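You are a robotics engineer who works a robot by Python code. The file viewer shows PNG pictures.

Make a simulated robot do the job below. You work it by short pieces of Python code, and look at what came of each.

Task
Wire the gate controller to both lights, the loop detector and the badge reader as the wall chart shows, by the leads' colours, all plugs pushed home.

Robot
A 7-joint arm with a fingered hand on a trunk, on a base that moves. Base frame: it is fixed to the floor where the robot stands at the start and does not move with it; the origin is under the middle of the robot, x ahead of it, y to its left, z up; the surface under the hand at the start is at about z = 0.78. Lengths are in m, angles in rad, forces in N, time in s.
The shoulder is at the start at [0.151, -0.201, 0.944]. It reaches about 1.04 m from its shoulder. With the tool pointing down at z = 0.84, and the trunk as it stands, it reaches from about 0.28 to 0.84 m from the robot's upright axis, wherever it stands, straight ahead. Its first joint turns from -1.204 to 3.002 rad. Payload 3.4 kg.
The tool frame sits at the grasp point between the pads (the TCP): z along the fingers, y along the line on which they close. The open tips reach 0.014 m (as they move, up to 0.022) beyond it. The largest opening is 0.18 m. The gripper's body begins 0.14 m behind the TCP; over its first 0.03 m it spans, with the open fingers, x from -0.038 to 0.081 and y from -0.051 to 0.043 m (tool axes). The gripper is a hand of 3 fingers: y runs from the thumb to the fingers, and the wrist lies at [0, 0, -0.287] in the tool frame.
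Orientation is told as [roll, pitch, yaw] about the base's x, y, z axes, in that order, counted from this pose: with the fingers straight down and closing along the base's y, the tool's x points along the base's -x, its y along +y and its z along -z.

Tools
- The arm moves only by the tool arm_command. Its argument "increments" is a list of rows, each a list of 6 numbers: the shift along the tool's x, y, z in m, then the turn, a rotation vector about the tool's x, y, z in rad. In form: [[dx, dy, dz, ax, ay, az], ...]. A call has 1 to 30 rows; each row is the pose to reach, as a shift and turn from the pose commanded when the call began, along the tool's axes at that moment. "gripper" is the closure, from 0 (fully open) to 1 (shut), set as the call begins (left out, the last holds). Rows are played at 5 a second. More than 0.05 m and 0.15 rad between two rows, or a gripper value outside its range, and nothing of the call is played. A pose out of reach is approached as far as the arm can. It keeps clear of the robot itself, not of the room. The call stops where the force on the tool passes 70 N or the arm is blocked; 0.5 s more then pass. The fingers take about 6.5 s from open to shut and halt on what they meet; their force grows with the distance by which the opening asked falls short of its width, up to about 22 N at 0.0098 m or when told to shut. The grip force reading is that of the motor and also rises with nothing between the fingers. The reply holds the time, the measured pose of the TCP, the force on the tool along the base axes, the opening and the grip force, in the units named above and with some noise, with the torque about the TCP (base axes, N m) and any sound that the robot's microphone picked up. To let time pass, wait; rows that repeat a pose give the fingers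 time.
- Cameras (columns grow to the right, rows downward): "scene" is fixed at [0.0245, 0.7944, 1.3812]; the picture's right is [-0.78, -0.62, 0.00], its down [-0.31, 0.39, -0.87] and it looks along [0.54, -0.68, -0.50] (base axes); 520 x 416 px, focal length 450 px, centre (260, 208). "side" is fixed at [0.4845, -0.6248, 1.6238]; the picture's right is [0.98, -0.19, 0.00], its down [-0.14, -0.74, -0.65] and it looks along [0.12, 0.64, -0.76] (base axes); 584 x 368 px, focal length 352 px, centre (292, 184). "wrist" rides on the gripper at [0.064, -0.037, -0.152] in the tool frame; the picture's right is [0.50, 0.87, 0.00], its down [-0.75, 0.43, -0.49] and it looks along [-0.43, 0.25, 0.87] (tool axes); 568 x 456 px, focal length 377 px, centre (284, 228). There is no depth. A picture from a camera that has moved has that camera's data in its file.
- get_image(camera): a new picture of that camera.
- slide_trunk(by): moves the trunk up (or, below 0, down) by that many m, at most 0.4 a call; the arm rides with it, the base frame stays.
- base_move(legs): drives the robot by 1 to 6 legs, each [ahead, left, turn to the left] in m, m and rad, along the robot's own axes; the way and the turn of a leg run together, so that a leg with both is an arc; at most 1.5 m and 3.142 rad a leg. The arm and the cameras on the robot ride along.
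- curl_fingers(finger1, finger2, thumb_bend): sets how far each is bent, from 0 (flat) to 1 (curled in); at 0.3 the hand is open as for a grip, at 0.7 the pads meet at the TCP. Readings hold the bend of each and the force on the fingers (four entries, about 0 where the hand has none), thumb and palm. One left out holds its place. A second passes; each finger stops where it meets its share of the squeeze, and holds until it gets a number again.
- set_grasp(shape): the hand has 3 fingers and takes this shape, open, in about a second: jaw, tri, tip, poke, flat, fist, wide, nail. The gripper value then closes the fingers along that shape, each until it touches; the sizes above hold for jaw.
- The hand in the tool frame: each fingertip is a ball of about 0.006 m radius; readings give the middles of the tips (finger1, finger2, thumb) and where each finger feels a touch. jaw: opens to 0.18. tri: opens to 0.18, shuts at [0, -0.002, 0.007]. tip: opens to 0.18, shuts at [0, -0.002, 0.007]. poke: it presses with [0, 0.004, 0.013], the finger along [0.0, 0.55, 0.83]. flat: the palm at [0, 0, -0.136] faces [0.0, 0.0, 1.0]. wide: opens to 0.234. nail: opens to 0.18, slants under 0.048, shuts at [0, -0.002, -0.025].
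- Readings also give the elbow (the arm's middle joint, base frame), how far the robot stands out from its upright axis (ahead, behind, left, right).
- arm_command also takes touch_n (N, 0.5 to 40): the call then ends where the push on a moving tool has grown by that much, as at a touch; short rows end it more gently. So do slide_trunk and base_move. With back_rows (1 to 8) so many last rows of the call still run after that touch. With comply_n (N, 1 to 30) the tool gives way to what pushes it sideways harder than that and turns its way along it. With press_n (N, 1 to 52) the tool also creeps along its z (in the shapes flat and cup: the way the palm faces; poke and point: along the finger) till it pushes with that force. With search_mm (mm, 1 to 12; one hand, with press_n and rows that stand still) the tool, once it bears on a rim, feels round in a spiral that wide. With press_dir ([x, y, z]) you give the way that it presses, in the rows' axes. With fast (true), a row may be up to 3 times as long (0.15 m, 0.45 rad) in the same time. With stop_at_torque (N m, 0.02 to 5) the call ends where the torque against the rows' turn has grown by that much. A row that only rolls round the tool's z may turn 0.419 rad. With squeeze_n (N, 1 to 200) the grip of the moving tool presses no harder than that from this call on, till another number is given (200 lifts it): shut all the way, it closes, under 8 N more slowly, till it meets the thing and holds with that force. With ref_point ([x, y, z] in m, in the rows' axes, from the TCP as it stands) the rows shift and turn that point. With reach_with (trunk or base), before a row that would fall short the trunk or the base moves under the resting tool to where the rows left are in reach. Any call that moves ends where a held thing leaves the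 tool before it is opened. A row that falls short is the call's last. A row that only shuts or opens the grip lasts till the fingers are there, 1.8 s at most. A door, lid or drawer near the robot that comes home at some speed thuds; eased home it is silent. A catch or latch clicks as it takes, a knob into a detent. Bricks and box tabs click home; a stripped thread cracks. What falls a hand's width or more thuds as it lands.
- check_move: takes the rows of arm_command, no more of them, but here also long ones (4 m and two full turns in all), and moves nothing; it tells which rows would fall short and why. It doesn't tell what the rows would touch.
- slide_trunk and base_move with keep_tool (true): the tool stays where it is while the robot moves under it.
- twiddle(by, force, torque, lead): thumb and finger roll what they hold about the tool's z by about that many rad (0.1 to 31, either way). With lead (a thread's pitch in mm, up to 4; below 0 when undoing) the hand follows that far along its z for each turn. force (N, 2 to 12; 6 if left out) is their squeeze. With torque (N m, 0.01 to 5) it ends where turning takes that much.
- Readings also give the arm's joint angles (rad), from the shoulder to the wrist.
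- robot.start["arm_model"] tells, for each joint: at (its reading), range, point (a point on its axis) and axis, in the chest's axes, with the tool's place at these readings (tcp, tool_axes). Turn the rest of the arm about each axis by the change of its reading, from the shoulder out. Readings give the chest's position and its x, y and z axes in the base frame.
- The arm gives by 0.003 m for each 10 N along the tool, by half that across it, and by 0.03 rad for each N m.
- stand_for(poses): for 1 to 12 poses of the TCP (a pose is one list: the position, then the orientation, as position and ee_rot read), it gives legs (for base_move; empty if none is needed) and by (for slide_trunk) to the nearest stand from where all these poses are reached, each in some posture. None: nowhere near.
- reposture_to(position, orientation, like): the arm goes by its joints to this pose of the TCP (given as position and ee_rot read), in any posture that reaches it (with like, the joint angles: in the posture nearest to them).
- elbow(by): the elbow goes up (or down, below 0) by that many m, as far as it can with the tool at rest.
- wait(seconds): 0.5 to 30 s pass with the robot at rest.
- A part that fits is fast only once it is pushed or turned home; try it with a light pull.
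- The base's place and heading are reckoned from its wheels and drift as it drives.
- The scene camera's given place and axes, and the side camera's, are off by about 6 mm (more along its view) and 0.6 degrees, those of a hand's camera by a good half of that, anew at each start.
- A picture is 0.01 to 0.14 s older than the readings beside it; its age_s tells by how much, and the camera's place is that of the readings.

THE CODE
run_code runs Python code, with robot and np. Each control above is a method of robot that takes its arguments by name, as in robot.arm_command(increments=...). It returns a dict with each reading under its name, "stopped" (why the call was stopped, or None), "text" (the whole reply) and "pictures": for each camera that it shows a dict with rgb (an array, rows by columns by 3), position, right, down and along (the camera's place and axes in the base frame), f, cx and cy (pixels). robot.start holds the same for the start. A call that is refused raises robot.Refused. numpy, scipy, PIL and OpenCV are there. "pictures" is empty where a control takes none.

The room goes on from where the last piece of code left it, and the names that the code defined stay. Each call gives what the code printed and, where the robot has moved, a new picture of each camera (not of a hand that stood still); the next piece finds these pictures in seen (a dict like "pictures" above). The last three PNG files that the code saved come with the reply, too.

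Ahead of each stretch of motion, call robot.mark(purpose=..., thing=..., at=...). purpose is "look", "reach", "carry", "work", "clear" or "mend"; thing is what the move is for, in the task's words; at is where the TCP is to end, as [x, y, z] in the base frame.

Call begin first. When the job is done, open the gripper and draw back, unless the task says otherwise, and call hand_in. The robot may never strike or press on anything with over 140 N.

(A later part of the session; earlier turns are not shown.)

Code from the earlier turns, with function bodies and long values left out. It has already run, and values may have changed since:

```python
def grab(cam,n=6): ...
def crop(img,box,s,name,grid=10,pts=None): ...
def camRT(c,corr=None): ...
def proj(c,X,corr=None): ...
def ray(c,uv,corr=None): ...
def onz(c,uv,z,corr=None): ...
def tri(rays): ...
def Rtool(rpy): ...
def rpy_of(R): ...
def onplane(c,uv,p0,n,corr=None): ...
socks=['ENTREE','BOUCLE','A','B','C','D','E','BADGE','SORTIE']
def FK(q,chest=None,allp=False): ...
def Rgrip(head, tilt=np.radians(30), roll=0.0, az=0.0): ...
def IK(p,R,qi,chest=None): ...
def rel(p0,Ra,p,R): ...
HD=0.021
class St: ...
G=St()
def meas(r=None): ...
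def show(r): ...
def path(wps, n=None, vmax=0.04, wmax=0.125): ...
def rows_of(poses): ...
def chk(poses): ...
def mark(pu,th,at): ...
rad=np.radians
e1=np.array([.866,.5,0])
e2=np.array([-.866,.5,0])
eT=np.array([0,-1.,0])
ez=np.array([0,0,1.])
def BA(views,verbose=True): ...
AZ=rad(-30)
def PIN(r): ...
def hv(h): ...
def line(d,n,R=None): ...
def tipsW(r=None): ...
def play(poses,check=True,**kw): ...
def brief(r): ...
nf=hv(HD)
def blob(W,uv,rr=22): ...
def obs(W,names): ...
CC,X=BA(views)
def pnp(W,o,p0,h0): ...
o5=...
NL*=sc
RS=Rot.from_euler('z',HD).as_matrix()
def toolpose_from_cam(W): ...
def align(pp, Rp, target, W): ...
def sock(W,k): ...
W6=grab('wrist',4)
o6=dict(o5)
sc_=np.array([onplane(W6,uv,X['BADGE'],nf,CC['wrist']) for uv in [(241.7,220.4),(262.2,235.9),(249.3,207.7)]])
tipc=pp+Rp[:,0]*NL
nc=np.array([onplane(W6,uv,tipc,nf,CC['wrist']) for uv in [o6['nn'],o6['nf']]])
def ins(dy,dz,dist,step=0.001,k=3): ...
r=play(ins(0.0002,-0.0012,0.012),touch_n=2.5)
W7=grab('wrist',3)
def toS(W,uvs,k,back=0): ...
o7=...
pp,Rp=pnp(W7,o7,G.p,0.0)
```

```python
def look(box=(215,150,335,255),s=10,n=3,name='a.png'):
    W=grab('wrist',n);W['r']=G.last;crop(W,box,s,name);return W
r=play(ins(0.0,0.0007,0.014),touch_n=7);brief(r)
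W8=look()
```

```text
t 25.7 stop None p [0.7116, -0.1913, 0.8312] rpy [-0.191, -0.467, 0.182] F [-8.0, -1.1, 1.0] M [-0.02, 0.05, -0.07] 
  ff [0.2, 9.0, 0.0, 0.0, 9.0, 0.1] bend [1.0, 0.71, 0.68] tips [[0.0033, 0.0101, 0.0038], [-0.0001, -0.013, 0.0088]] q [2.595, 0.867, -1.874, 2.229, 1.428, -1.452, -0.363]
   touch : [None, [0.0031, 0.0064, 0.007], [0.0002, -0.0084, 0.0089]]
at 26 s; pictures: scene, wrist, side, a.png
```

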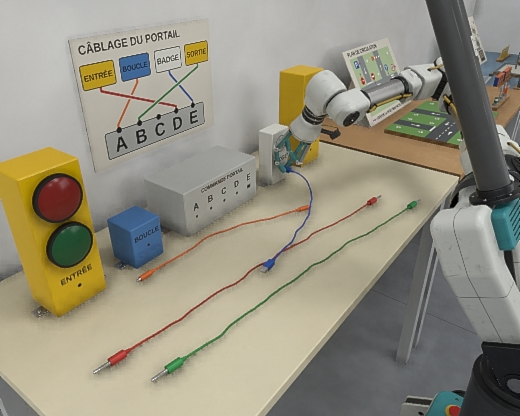

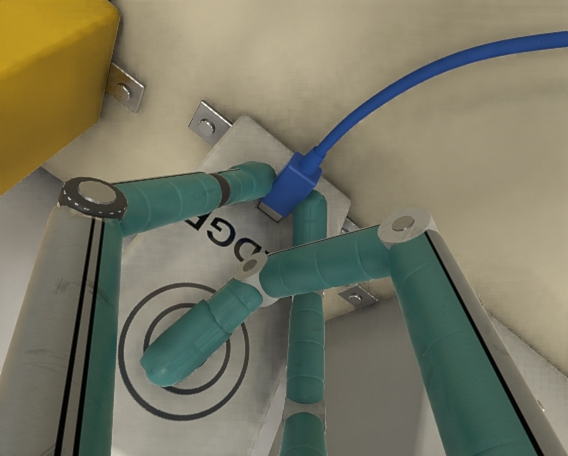

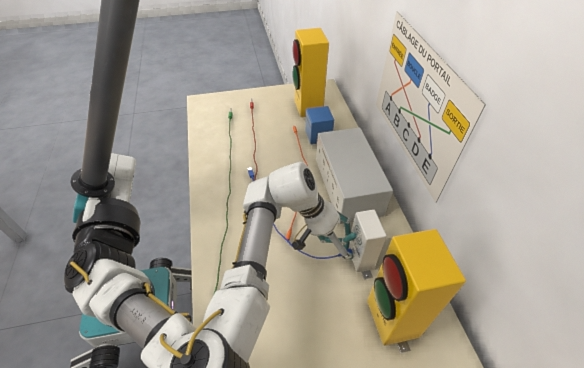

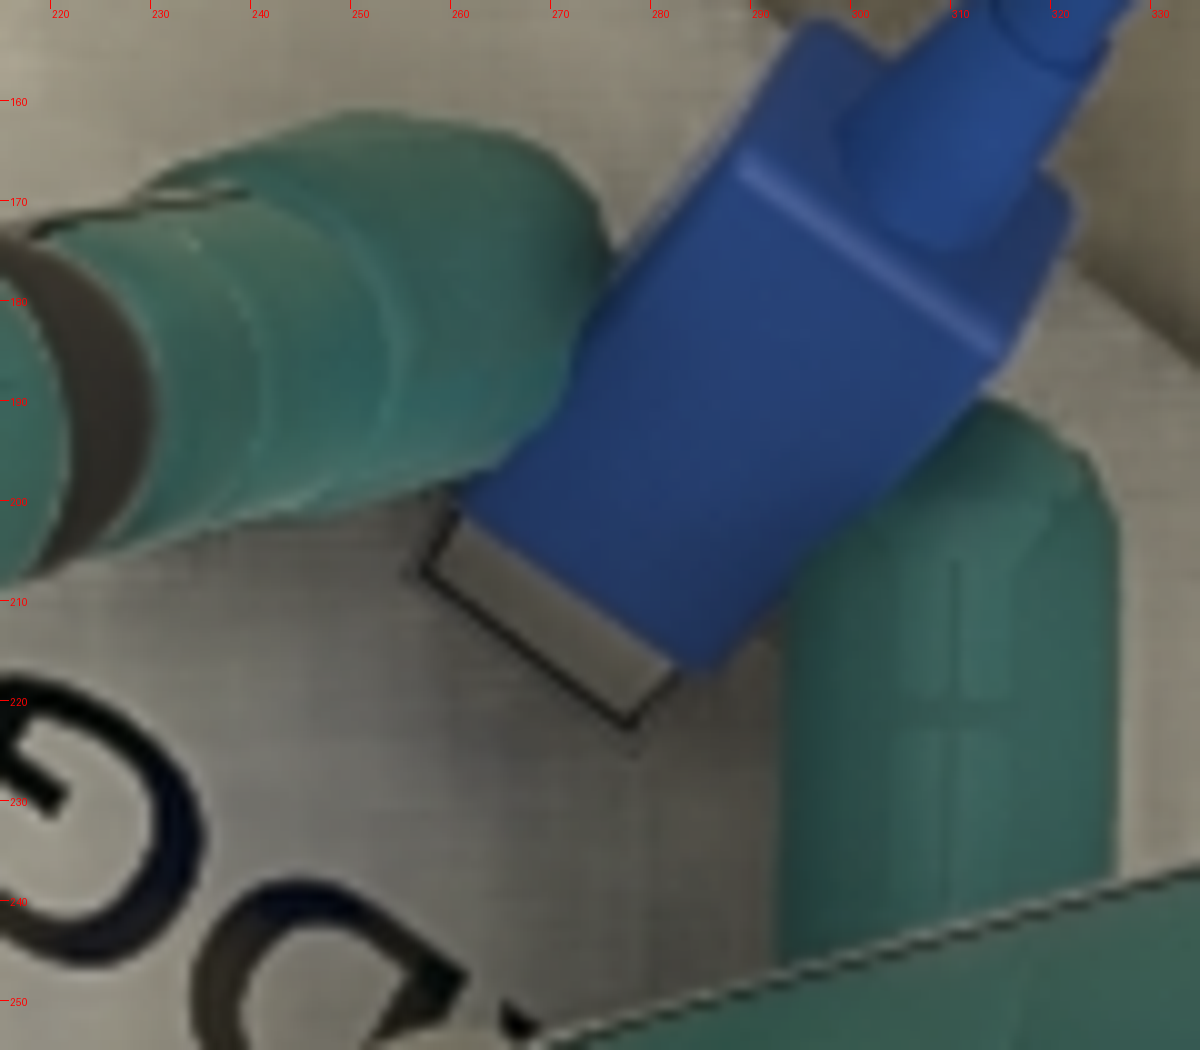

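```python
o8=dict(trn=(288.9,166.0),trf=(316,185.7),tff=(284.8,218.2),brn=(297,151),brf=(323,170.2))
pp,Rp=pnp(W8,o8,G.p,0.0);print((pp-X['BADGE'])@RS)
ps=ins(0.0015,0.0,0.003,step=0.0006);ps+= [ps[-1]]*2
r=play(ps,touch_n=6);brief(r)
W9=look()
```

```text
front [ 0.7223 -0.1937  0.8246] rpy deg [-1.2052 -2.3204  4.6971] rms 0.2 sd [0.0009 0.0003 0.0008 0.0133 0.012  0.0078]
[-0.0082 -0.      0.0008]
t 27.6 stop None p [0.714, -0.1903, 0.832] rpy [-0.19, -0.465, 0.181] F [-7.5, -2.2, -0.3] M [0.02, 0.05, -0.11] 
  ff [0.0, 7.9, 0.0, 0.1, 9.8, 0.1] bend [1.0, 0.72, 0.68] tips [[0.0041, 0.008, 0.0026], [-0.0005, -0.0141, 0.009]] q [2.592, 0.859, -1.873, 2.218, 1.429, -1.454, -0.365]
   mean force : [-7.96, -2.63, 0.3]
   touch : [None, [0.0046, 0.0052, 0.0068], [-0.0004, -0.0109, 0.0084]]
at 28 s; pictures: scene, wrist, side, a.png
```

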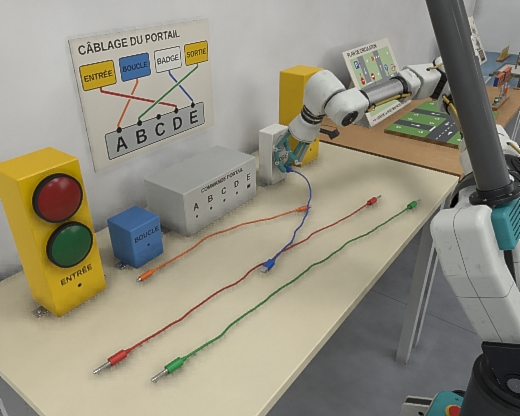

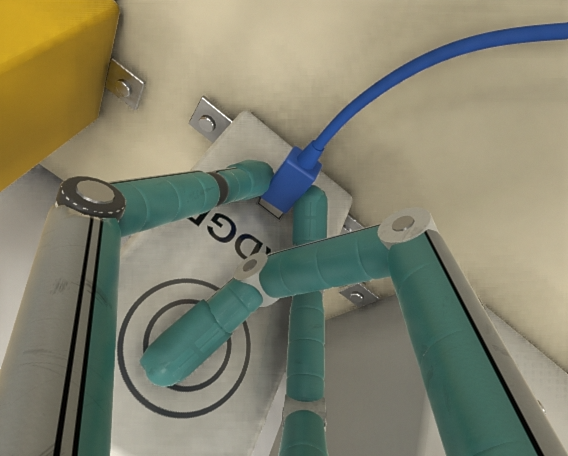

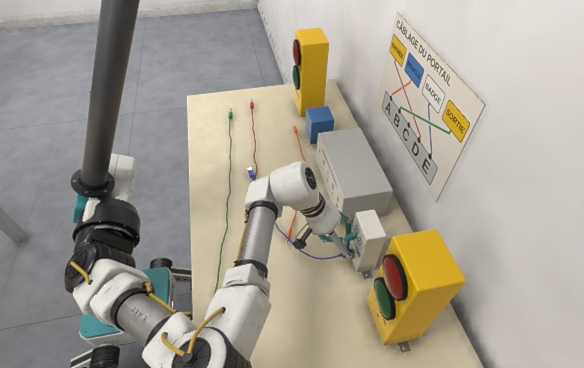

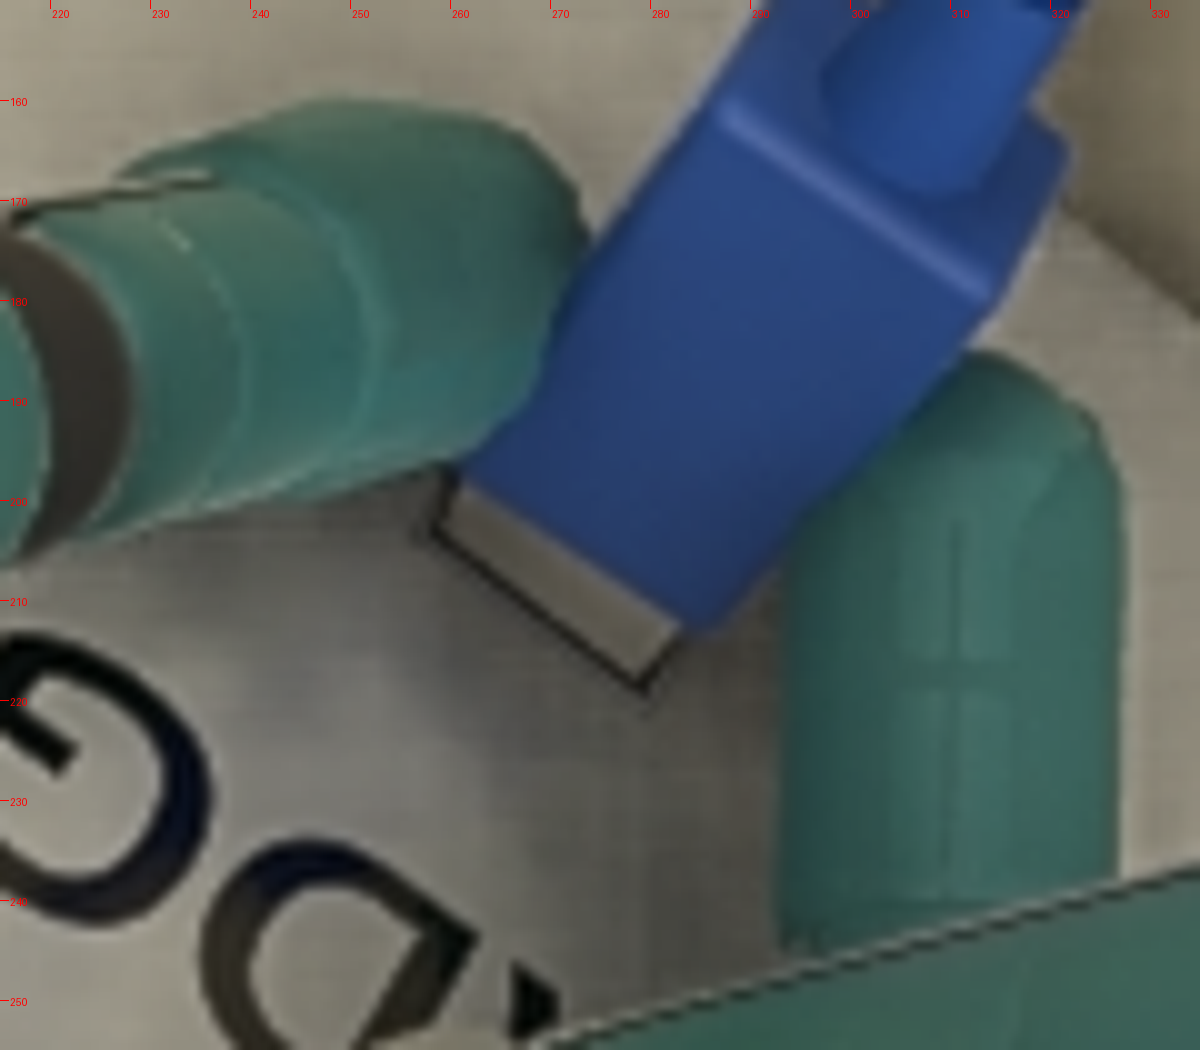

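```python
G.p=meas()[0]+np.array([0.002,0.0012,0.001])
cpt=np.array([-0.0004,-0.0105,0.0085])
Rn=Rgrip(HD,rad(33),0,AZ)
pn=G.p+G.R@cpt-Rn@cpt+RS@np.array([-0.002,-0.0015,0])
mark('work','blue lead plug',pn)
ps=path([(pn,Rn)],wmax=0.09)
r=play(ps);brief(r)
Wa=look(name='a.png')
r=robot.curl_fingers(finger2=0.645,thumb_bend=0.645);G.last=r;brief(r)
Wb=look(name='b.png');print((tipsW()-X['BADGE'])@RS)
```

```text
t 29.6 stop None p [0.7093, -0.1915, 0.8298] rpy [-0.315, -0.49, 0.618] F [-3.2, -0.9, 0.0] M [0.04, 0.06, -0.06] 
  ff [0.1, 8.3, 0.0, 0.0, 9.6, 0.0] bend [1.0, 0.7, 0.68] tips [[-0.0014, 0.0104, 0.0059], [-0.0005, -0.0141, 0.009]] q [2.592, 0.984, -1.89, 2.314, 1.332, -1.332, -0.75]
   touch : [None, [0.001, 0.006, 0.0047], [-0.002, -0.0114, 0.0097]]
t 30.9 stop None p [0.7088, -0.1914, 0.8302] rpy [-0.317, -0.489, 0.622] F [-3.6, 0.6, 0.0] M [0.01, 0.03, -0.05] 
  ff [0.0, 0.1, 0.0, 0.0, 3.6, 0.0] bend [1.0, 0.65, 0.67] tips [[-0.0126, 0.0163, 0.0055], [0.0002, -0.0192, 0.0091]] q [2.592, 0.986, -1.89, 2.316, 1.33, -1.332, -0.75]
   mean force : [-4.1, -0.09, 0.21]
   touch : [None, None, [-0.004, -0.0221, 0.017]]
[[-0.0221  0.003   0.0891]
 [-0.0162  0.023   0.0032]
 [-0.0088 -0.0142  0.004 ]]
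at 31 s; pictures: scene, wrist, side, a.png, b.png
```

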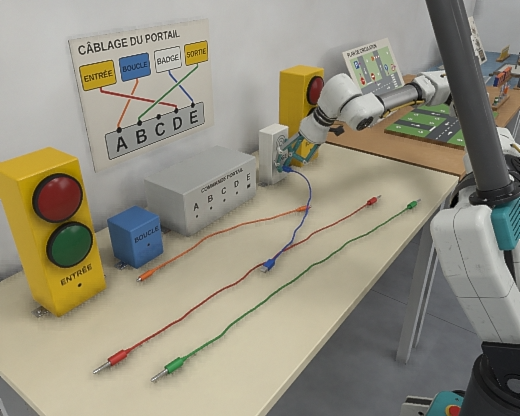

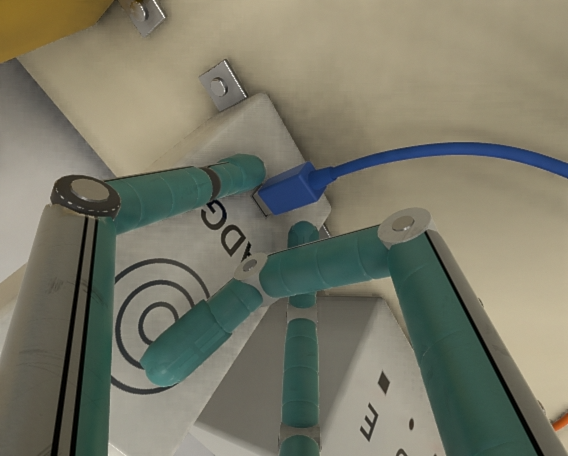

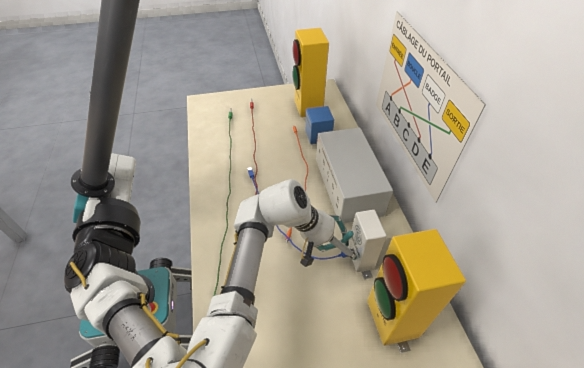

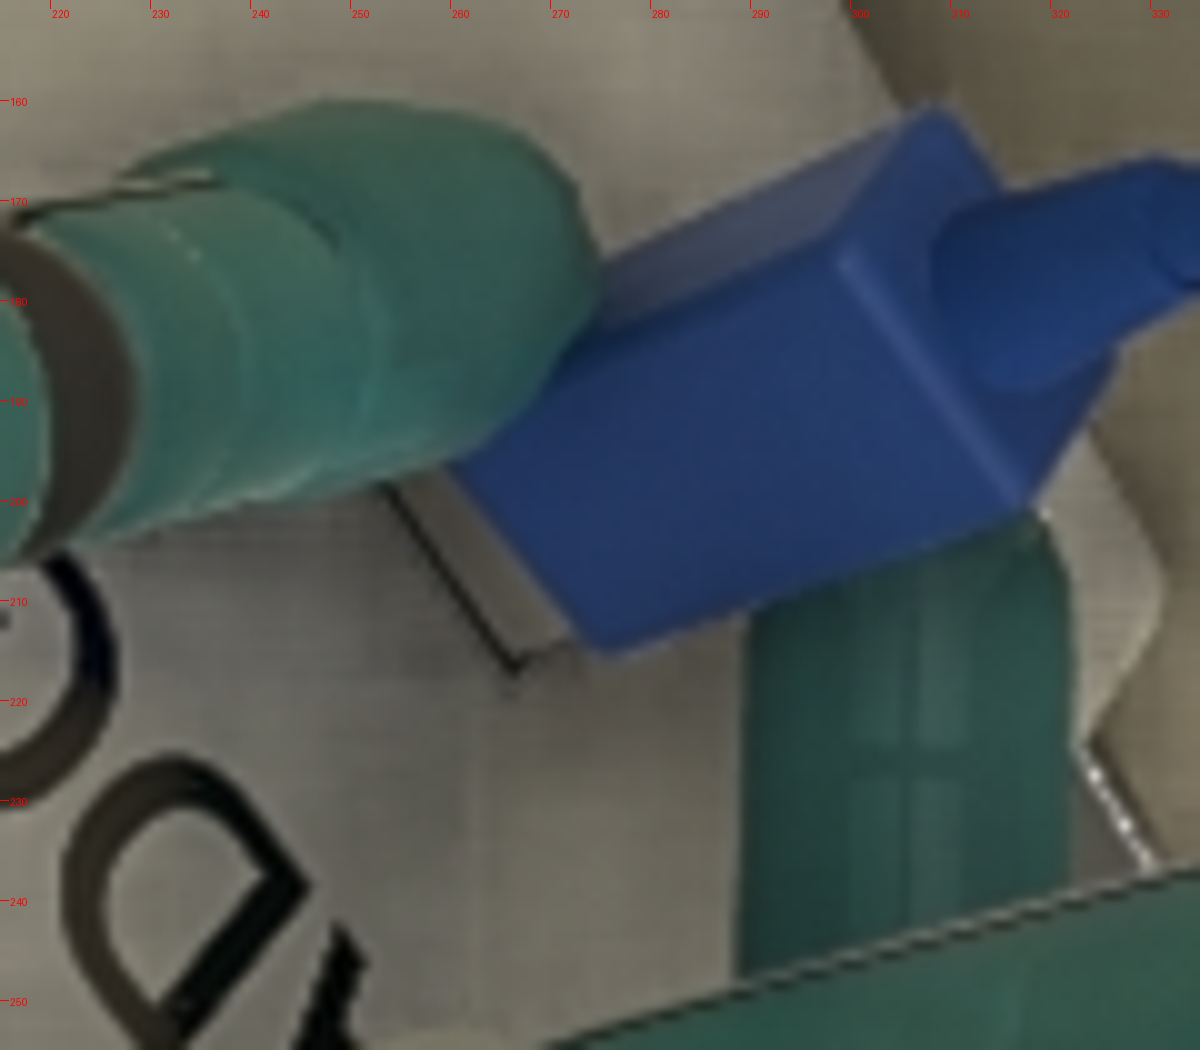

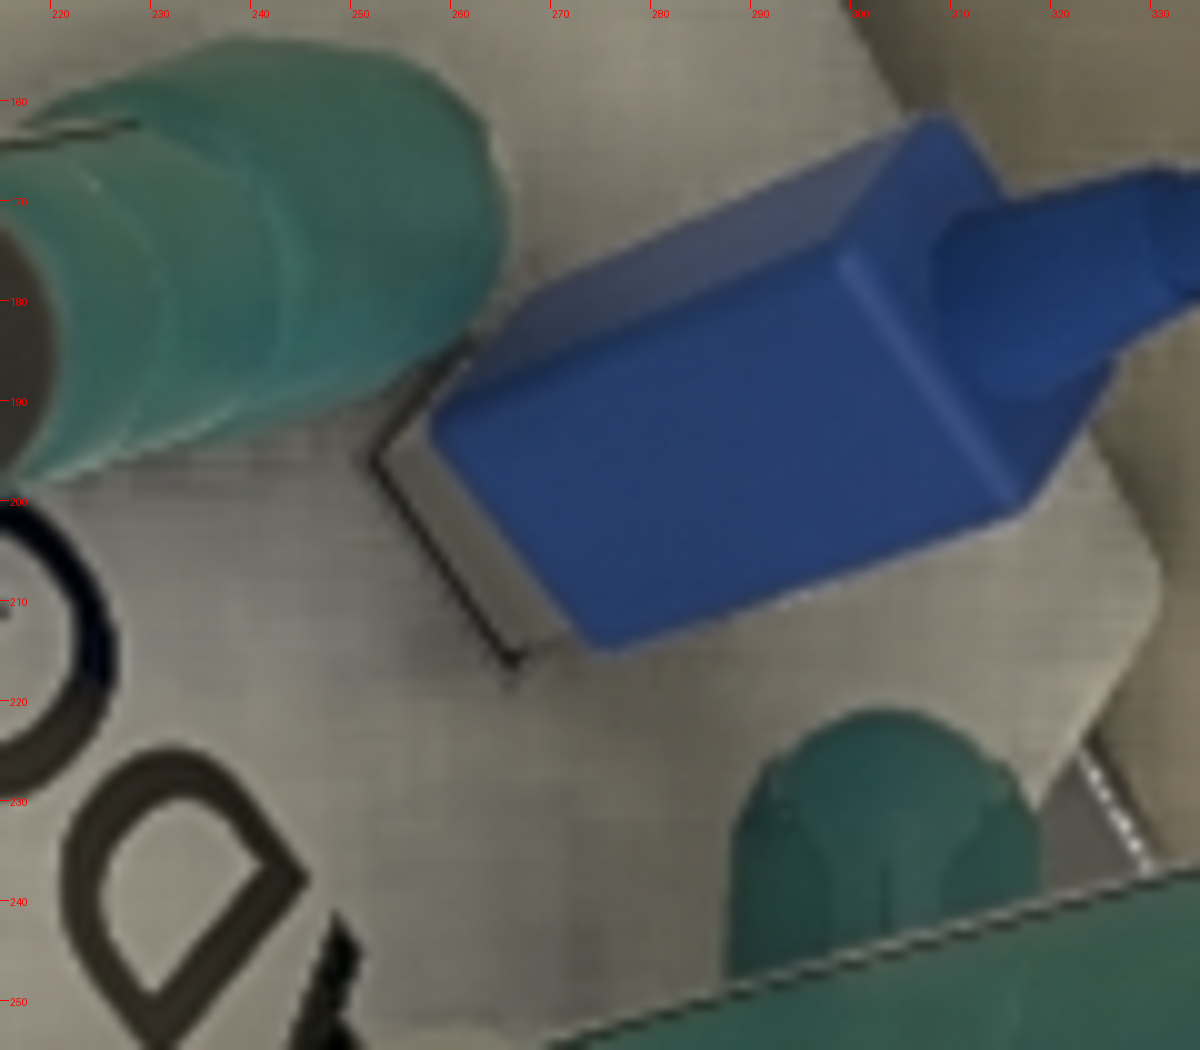

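```python
ob=dict(trn=(298.5,174.7),trf=(317.2,201.6),tff=(274.7,215.8),tfn=(257.3,191.8),brn=(308.7,160.4),bfn=(268,179))
pp,Rp=pnp(Wb,ob,G.p,0.0);print((pp-X['BADGE'])@RS, (pp-Rp[:,0]*.0275-X['BADGE'])@RS)
r=play(path([(G.p+RS@np.array([-0.008,-0.003,0]),G.R),(G.p+RS@np.array([-0.033,-0.006,-0.0015]),G.R)],vmax=0.01));brief(r)
print((tipsW()-X['BADGE'])@RS)
Wc=look(box=(195,150,335,255),s=8)
```

```text
front [ 0.7228 -0.1946  0.8237] rpy deg [-0.106  -0.0274  7.9597] rms 0.38 sd [0.0009 0.0004 0.0008 0.0115 0.0092 0.006 ]
[-0.0077 -0.0009 -0.0001] [-0.035  -0.0041 -0.0001]
t 32.7 stop None p [0.6785, -0.199, 0.8284] rpy [-0.318, -0.491, 0.625] F [-0.7, -0.5, -0.3] M [-0.01, 0.02, -0.03] 
  ff [0.0, 0.1, 0.1, 0.1, 0.0, 0.1] bend [1.0, 0.64, 0.64] tips [[-0.0171, 0.0105, 0.0067], [-0.0001, -0.02, 0.0084]] q [2.602, 1.052, -1.876, 2.417, 1.326, -1.363, -0.726]
[[-0.0527 -0.004   0.0873]
 [-0.0404  0.0133  0.0042]
 [-0.039  -0.0217  0.0031]]
at 33 s; pictures: scene, wrist, side, a.png
```

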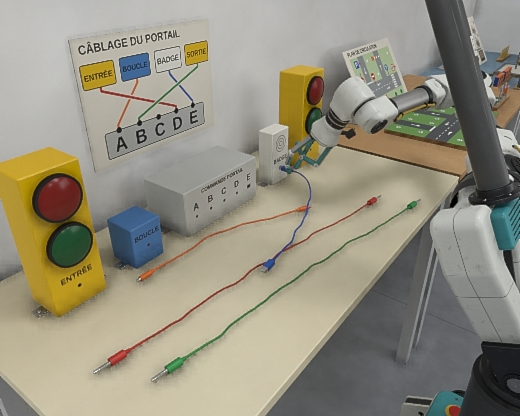

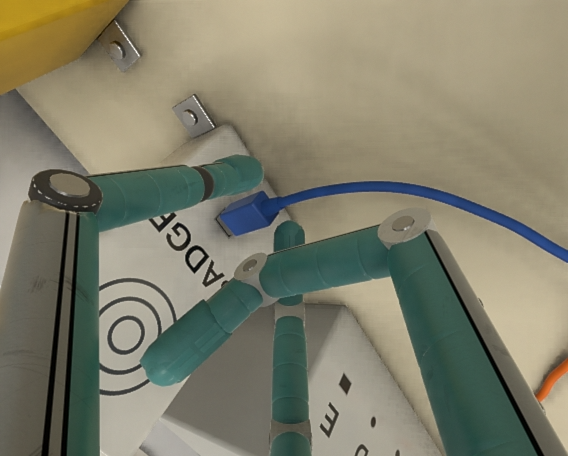

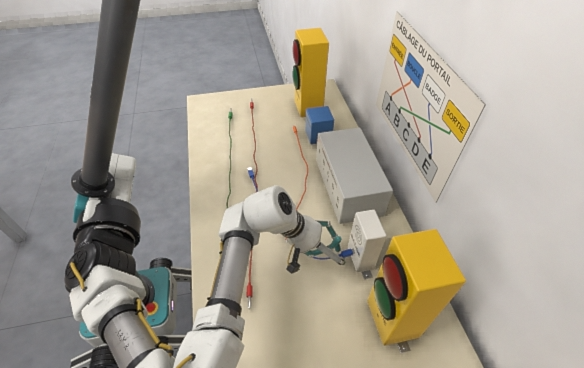

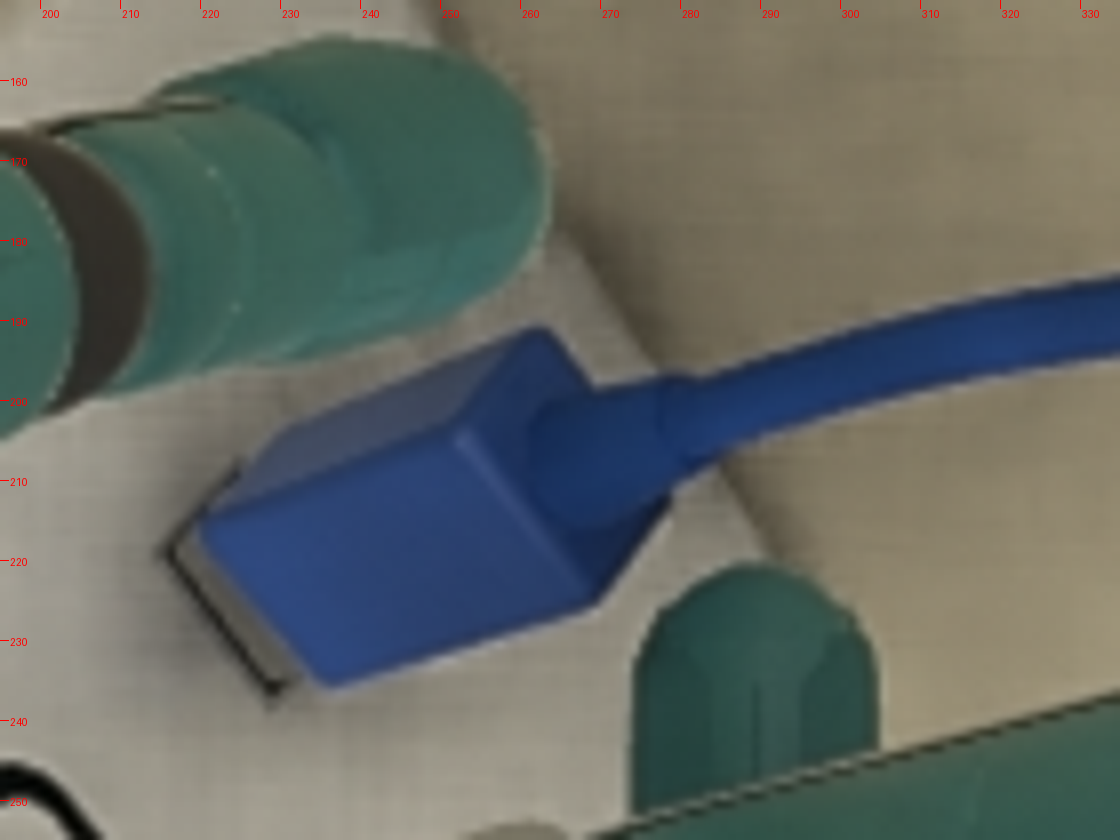

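```python
r=robot.curl_fingers(finger2=0.695,thumb_bend=0.69);G.last=r;brief(r);print((tipsW()-X['BADGE'])@RS)
Wd=look(box=(195,150,335,255),s=8,name='a.png')
r=play(ins(0.0035,0.0,0.008,k=4),touch_n=12);brief(r);print((tipsW()-X['BADGE'])@RS)
We=look(box=(195,150,335,255),s=8,name='b.png')
```

```text
t 34.1 stop None p [0.6769, -0.1988, 0.8274] rpy [-0.316, -0.491, 0.625] F [2.7, 2.4, -0.1] M [0.01, 0.0, 0.02] 
  ff [0.1, 2.3, 0.1, 0.0, 0.6, 0.0] bend [1.0, 0.69, 0.68] tips [[-0.0074, 0.0038, 0.0061], [-0.0002, -0.0081, 0.0068]] q [2.602, 1.052, -1.876, 2.416, 1.328, -1.361, -0.726]
   mean force : [0.34, 1.49, 0.28]
   touch : [None, [-0.0057, 0.0001, 0.0076], [-0.0036, -0.005, 0.0084]]
[[-0.0542 -0.0039  0.0863]
 [-0.0466  0.0029  0.0009]
 [-0.0464 -0.0111  0.0002]]
t 36.4 stop None p [0.6835, -0.195, 0.8274] rpy [-0.313, -0.487, 0.624] F [-8.7, -1.2, 1.2] M [-0.03, 0.01, 0.02] 
  ff [0.0, 6.2, 0.0, 0.1, 6.8, 0.0] bend [1.0, 0.69, 0.69] tips [[-0.0056, 0.0056, 0.0076], [-0.0001, -0.009, 0.0082]] q [2.592, 1.03, -1.874, 2.395, 1.328, -1.36, -0.724]
   touch : [None, [-0.0081, 0.003, 0.0123], [-0.0037, -0.0086, 0.0096]]
[[-0.0471 -0.0002  0.0863]
 [-0.0412  0.0072 -0.0017]
 [-0.0387 -0.0082 -0.0008]]
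at 36 s; pictures: scene, wrist, side, a.png, b.png
```

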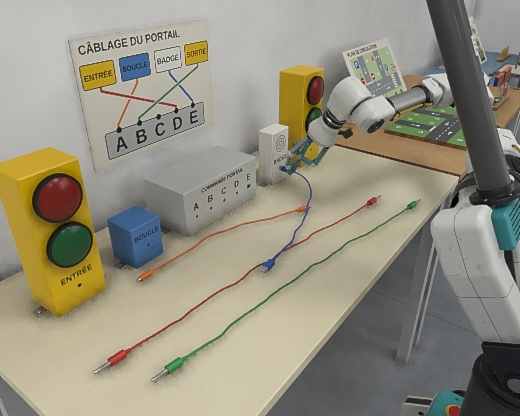

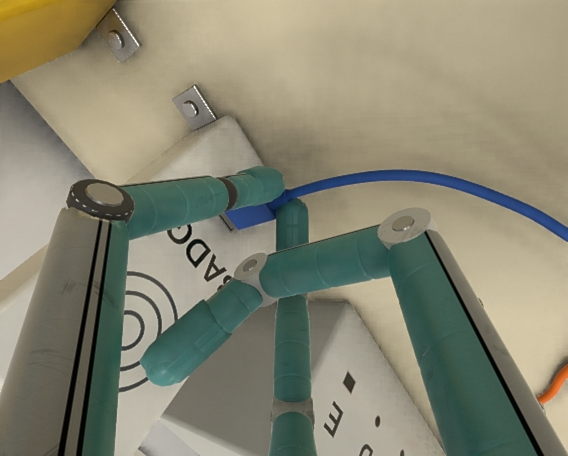

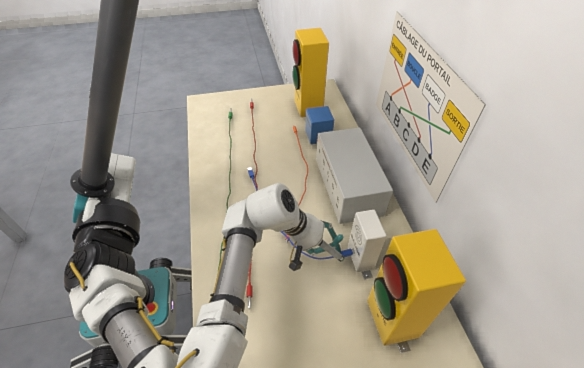

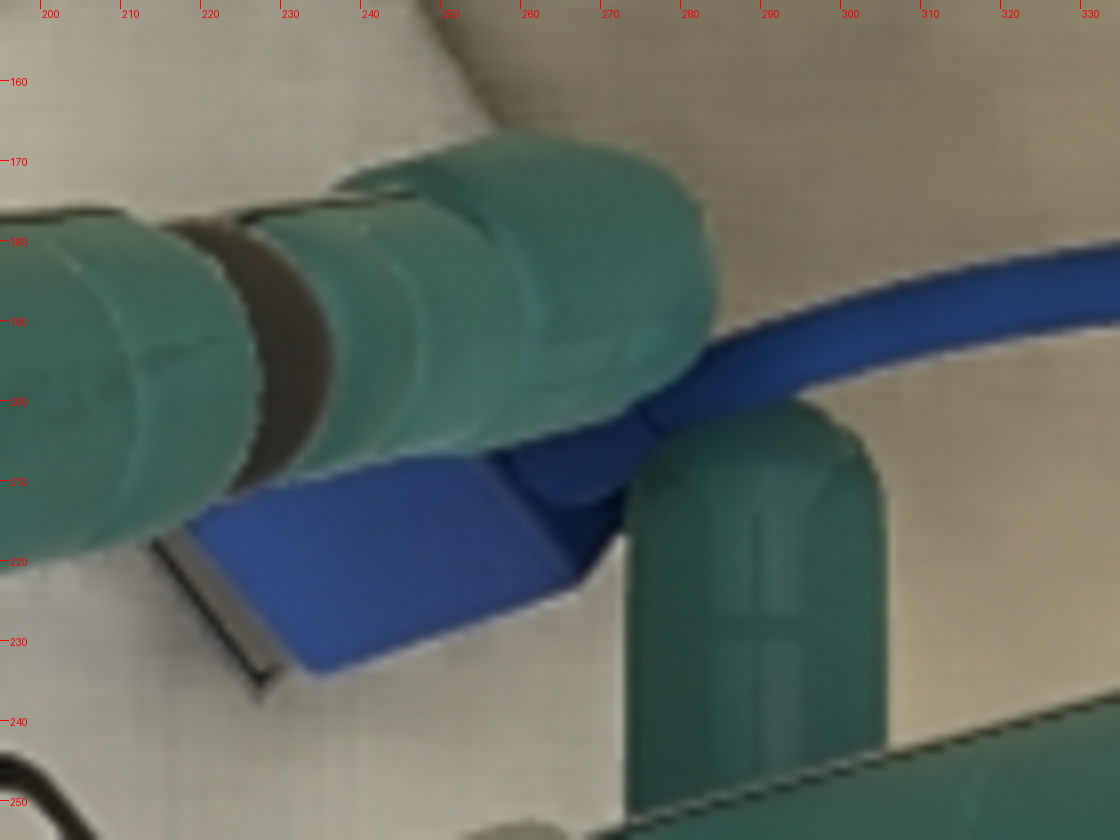

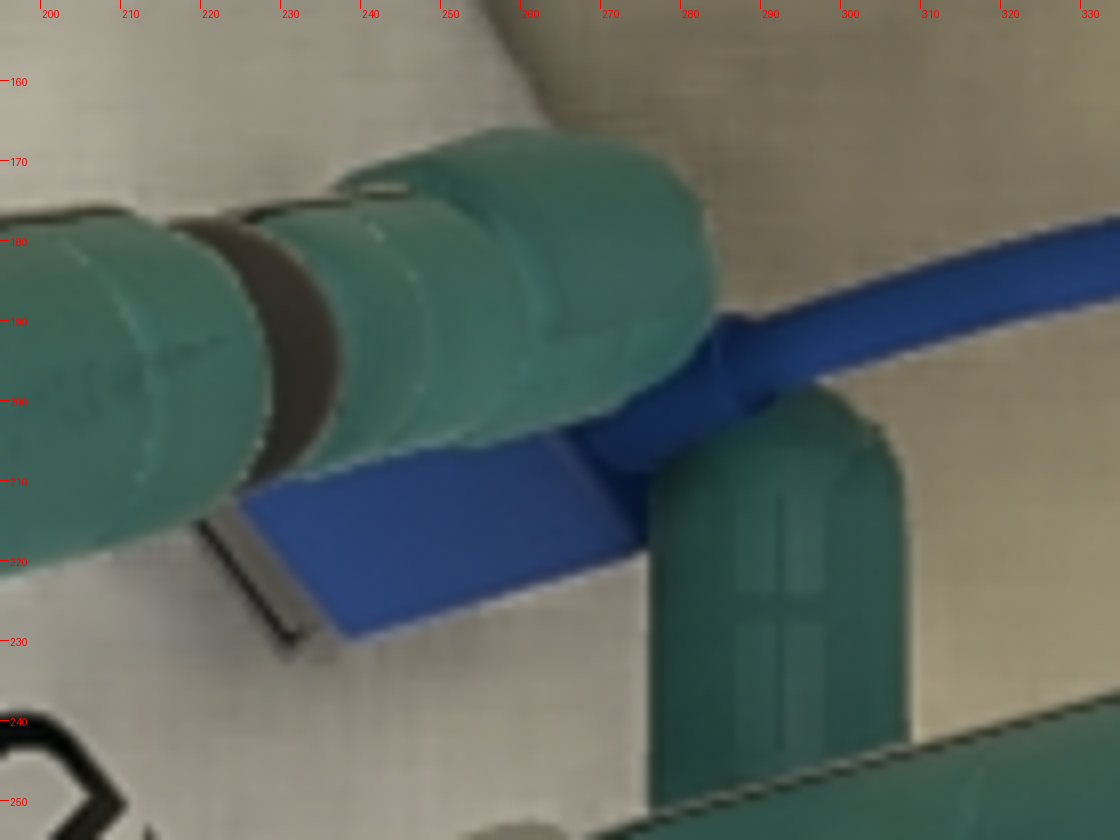

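```python
r=play(ins(0.0,0.0012,0.010,k=4),touch_n=12);brief(r);print((tipsW()-X['BADGE'])@RS)
We=look(box=(195,150,335,255),s=8,name='b.png')
```

```text
t 38.7 stop None p [0.6895, -0.1944, 0.8292] rpy [-0.312, -0.482, 0.624] F [-17.6, -0.9, 0.9] M [0.03, 0.09, -0.06] 
  ff [0.0, 9.9, 0.0, 0.0, 12.8, 0.0] bend [1.0, 0.69, 0.69] tips [[-0.0072, 0.0055, 0.0071], [0.0002, -0.0102, 0.0078]] q [2.588, 1.018, -1.868, 2.37, 1.339, -1.358, -0.74]
   touch : [None, [-0.0095, 0.0021, 0.0116], [-0.0039, -0.0114, 0.0113]]
   heard : snap
[[-0.0408  0.0004  0.0881]
 [-0.0342  0.0084  0.0013]
 [-0.0326 -0.0089  0.0015]]
at 39 s; pictures: scene, wrist, side, b.png
```

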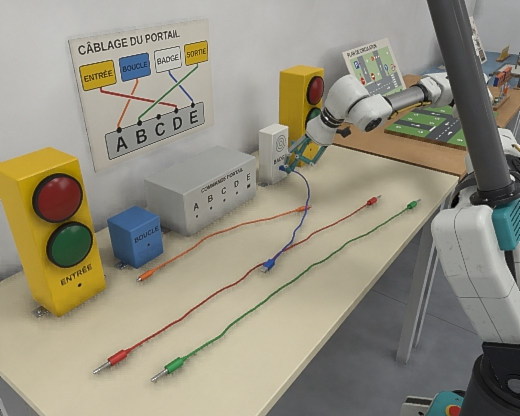

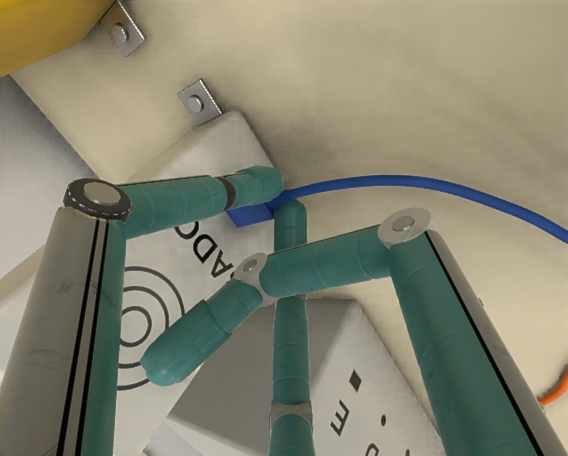

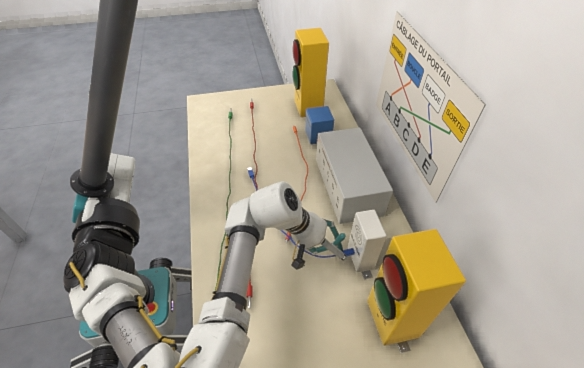

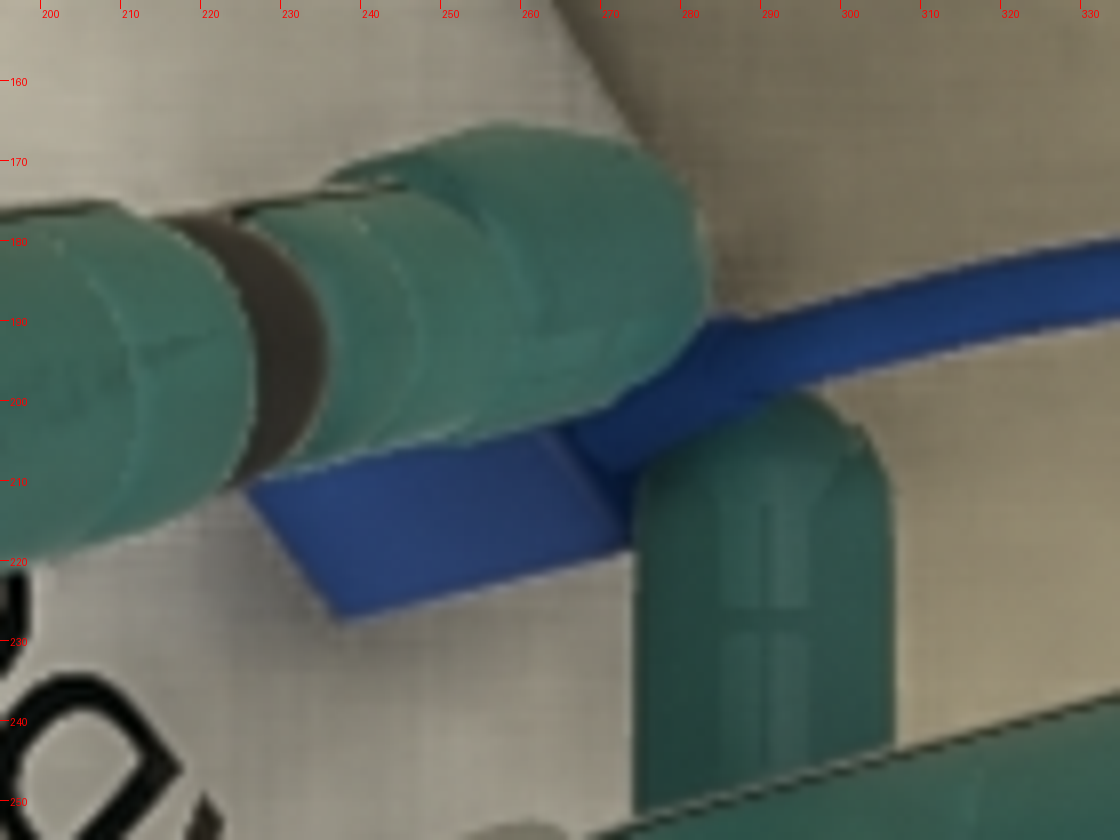

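```python
r=play(ins(0,0,-0.009,step=0.002));brief(r)
mark('clear','blue lead plug',G.p)
r=robot.curl_fingers(finger2=0.625,thumb_bend=0.625);G.last=r;brief(r)
Wf=look(box=(195,150,335,255),s=8,name='a.png')
S=grab('scene',3);crop(S,(230,160,350,290),8,'b.png')
print(onz(S,(268.8,264.5),0.787,CC['scene']),onz(S,(305.4,208.6),0.7865,CC['scene']))
```

```text
t 40.8 stop None p [0.6857, -0.1935, 0.8301] rpy [-0.317, -0.489, 0.624] F [-0.7, 2.9, 0.7] M [0.03, 0.0, 0.03] 
  ff [0.0, 5.0, 0.1, 0.1, 1.9, 0.1] bend [1.0, 0.69, 0.69] tips [[-0.0079, 0.0035, 0.0087], [0.0006, -0.0106, 0.0088]] q [2.595, 1.028, -1.88, 2.389, 1.328, -1.353, -0.728]
   touch : [None, [-0.0058, -0.0003, 0.0093], [-0.0015, -0.0075, 0.0088]]
t 41.9 stop None p [0.6856, -0.1949, 0.8314] rpy [-0.317, -0.489, 0.623] F [0.6, 0.0, 0.4] M [-0.01, 0.0, -0.02] 
  ff [0.0, 0.1, 0.0, 0.1, 0.0, 0.0] bend [1.0, 0.61, 0.62] tips [[-0.0216, 0.0118, 0.0077], [0.0003, -0.0252, 0.0078]] q [2.595, 1.028, -1.88, 2.388, 1.328, -1.354, -0.728]
   mean force : [-0.49, 1.0, -0.16]
[0.5002 0.1642 0.787 ] [ 0.5725 -0.0906  0.7865]
at 42 s; pictures: scene, wrist, side, a.png, b.png
```

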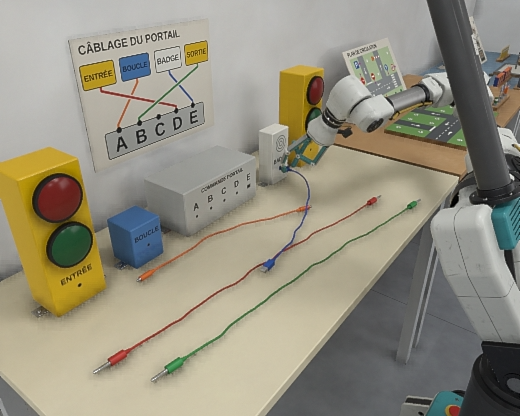

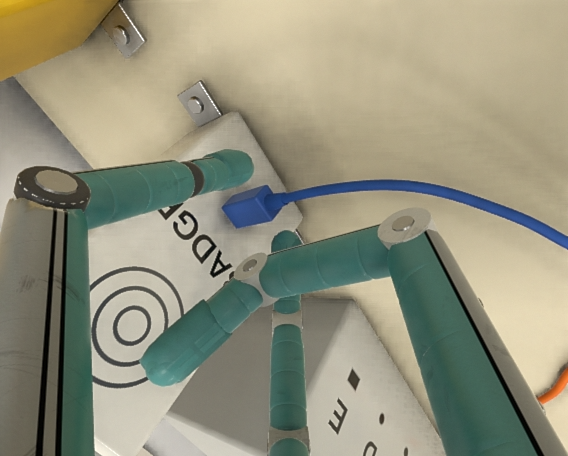

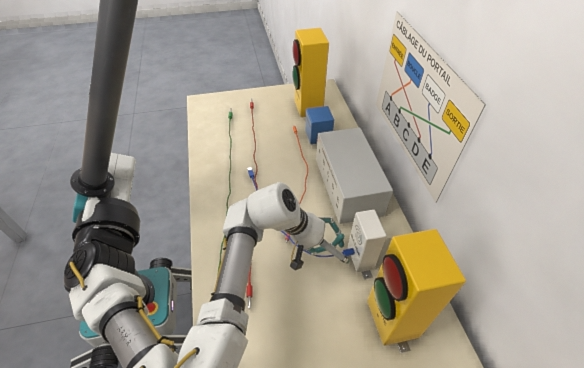

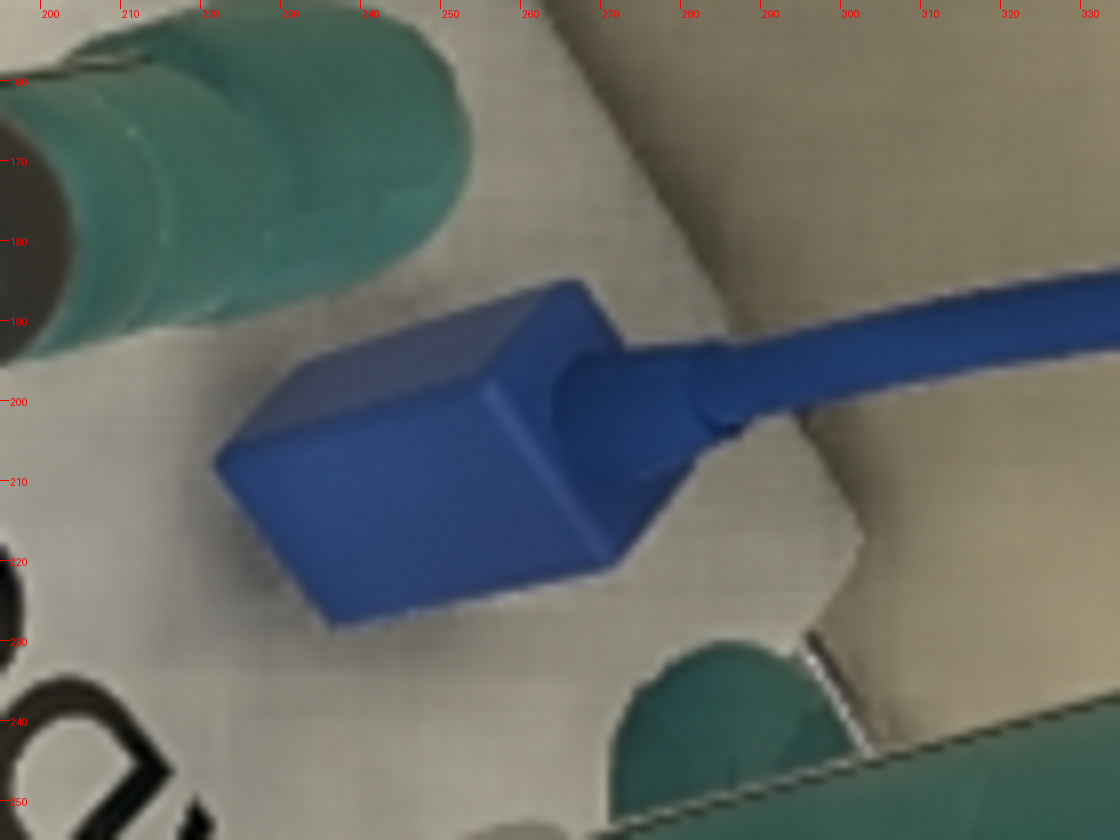

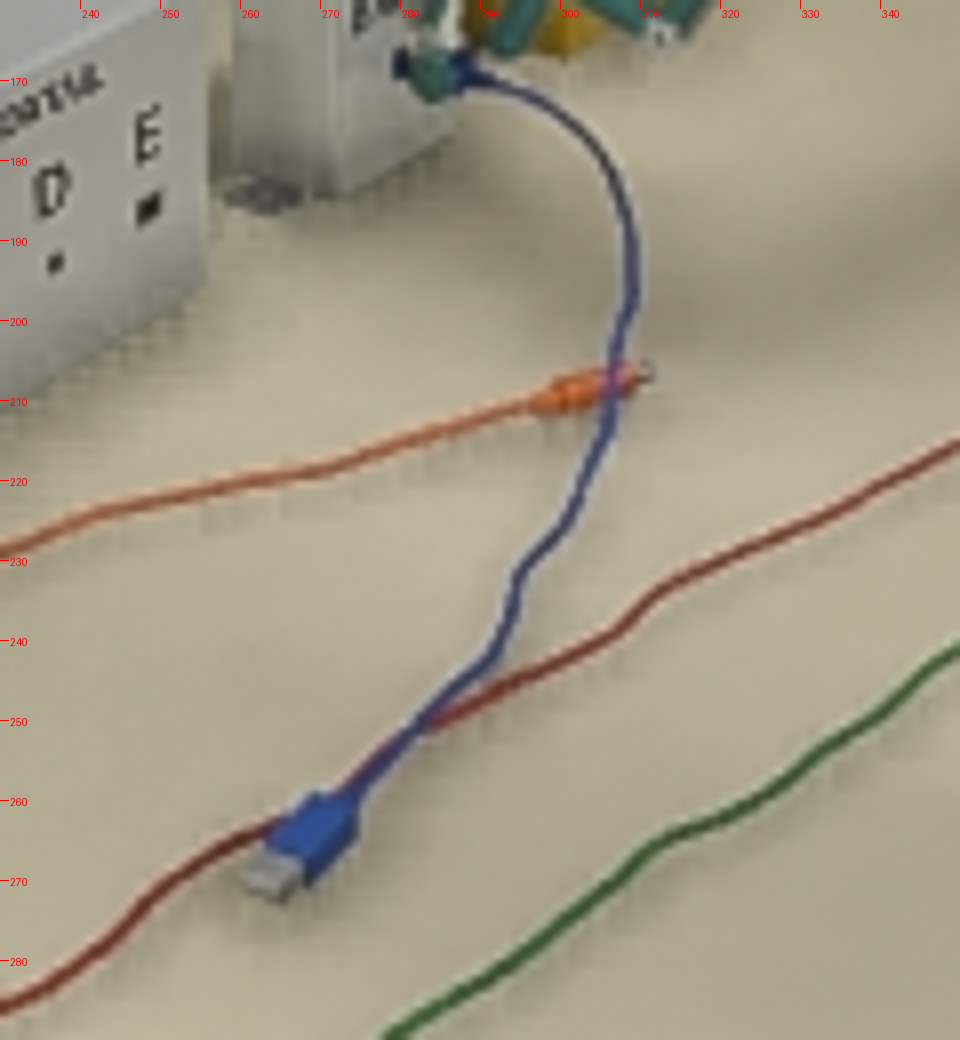

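```python
ZT=0.7805
def finger_pts(b):
    B=[0.3,0.58,0.7,0.84,1.0]
    K=np.array([[[.0746,-.0806],[.090,-.032],[.096,.007]],[[.068,-.075],[.0595,-.023],[.0335,.0075]],[[.055,-.070],[.037,-.019],[.006,.007]],[[.038,-.066],[.005,-.028],[-.033,-.022]],[[.034,-.066],[-.012,-.044],[-.044,-.069]]])
    return np.array([[.030,-.142]]+[[np.interp(b,B,K[:,j,i]) for i in (0,1)] for j in range(3)])
def hand_spheres(bend):
    S=[]
    for e,b in zip((e1,e2,eT),bend):
        J=finger_pts(b)
        for j,rr in enumerate((.011,.0095,.009)):
            for f in np.linspace(0,1,7):
                q=J[j]*(1-f)+J[j+1]*f;S.append(np.r_[e*q[0]+ez*q[1],rr])
    S+=[[0,0,-.16,.045],[0,0,-.2,.04],[0,0,-.24,.05],[0,0,-.287,.065],[.067,-.039,-.16,.02]]
    return np.array(S)
# boxes in the socket frame (x from the face, y as base y)
F0=np.array([0.7266,0,0])
BOX=dict(ctl=([0,-.060,.7],[.15,.211,.898]),badge=([0,-.215,.7],[.06,-.137,.938]),boucle=([0,.256,.7],[.08,.335,.879]),ent=([0,.412,.7],[.1,.52,1.07]),sor=([0,-.432,.7],[.1,-.323,1.07]),lampE=([-.02,.423,.878],[0,.507,1.06]),lampS=([-.02,-.42,.878],[0,-.336,1.06]),wall=([.2,-2,0],[1,2,3]))
BOX['ctl']=([0,-.090,.7],[.15,.180,.898]);BOX['badge']=([0,-.246,.7],[.06,-.167,.938])
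def clear(poses,bend=None):
    Sp=hand_spheres(bend or G.last['bend']);out={}
    for i,(p,R) in enumerate(poses):
        c=(Sp[:,:3]@R.T+p-F0)@RS
        for k,(lo,hi) in BOX.items():
            d=np.linalg.norm(np.maximum(0,np.maximum(np.array(lo)-c,c-np.array(hi))),axis=1)-Sp[:,3]
            if k not in out or d.min()<out[k][0]: out[k]=(round(float(d.min()),4),i,int(d.argmin()))
    return {k:v for k,v in out.items() if v[0]<0.03}
print({k:((X[k]-F0)@RS).round(4) for k in socks})
h=rad(-117);R=Rgrip(h,rad(32),0,AZ)
gp=np.array([0.5725,-0.0906,ZT+0.008])-0.04*hv(h)+ez*0.03
p=gp-R@PIN(0.0135)
ps=path([(G.p+np.array([-0.02,0,0.035]),G.R),(np.array([0.62,-0.13,0.875]),None),(p,R)],vmax=0.025)
print(len(ps),clear(ps),chk(ps))
```

```text
{'ENTREE': array([0.0005, 0.4799, 0.8242]), 'BOUCLE': array([0.0005, 0.3086, 0.8237]), 'A': array([0.0001, 0.1582, 0.8241]), 'B': array([0.0002, 0.1077, 0.8235]), 'C': array([0.0001, 0.058 , 0.824 ]), 'D': array([-0.0005,  0.0074,  0.824 ]), 'E': array([ 0.0001, -0.0421,  0.8236]), 'BADGE': array([-0.0002, -0.1936,  0.8238]), 'SORTIE': array([-0.0005, -0.3638,  0.8247])}
22 {'badge': (0.0235, 0, 41)} (True, 'every row is in reach\nfingertips at the last pose, as now bent (base frame): [[0.595, -0.045, 0.902], [0.608, -0.068, 0.82], [0.57, -0.049, 0.819]]')
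at 42 s; pictures: scene, wrist, side
```

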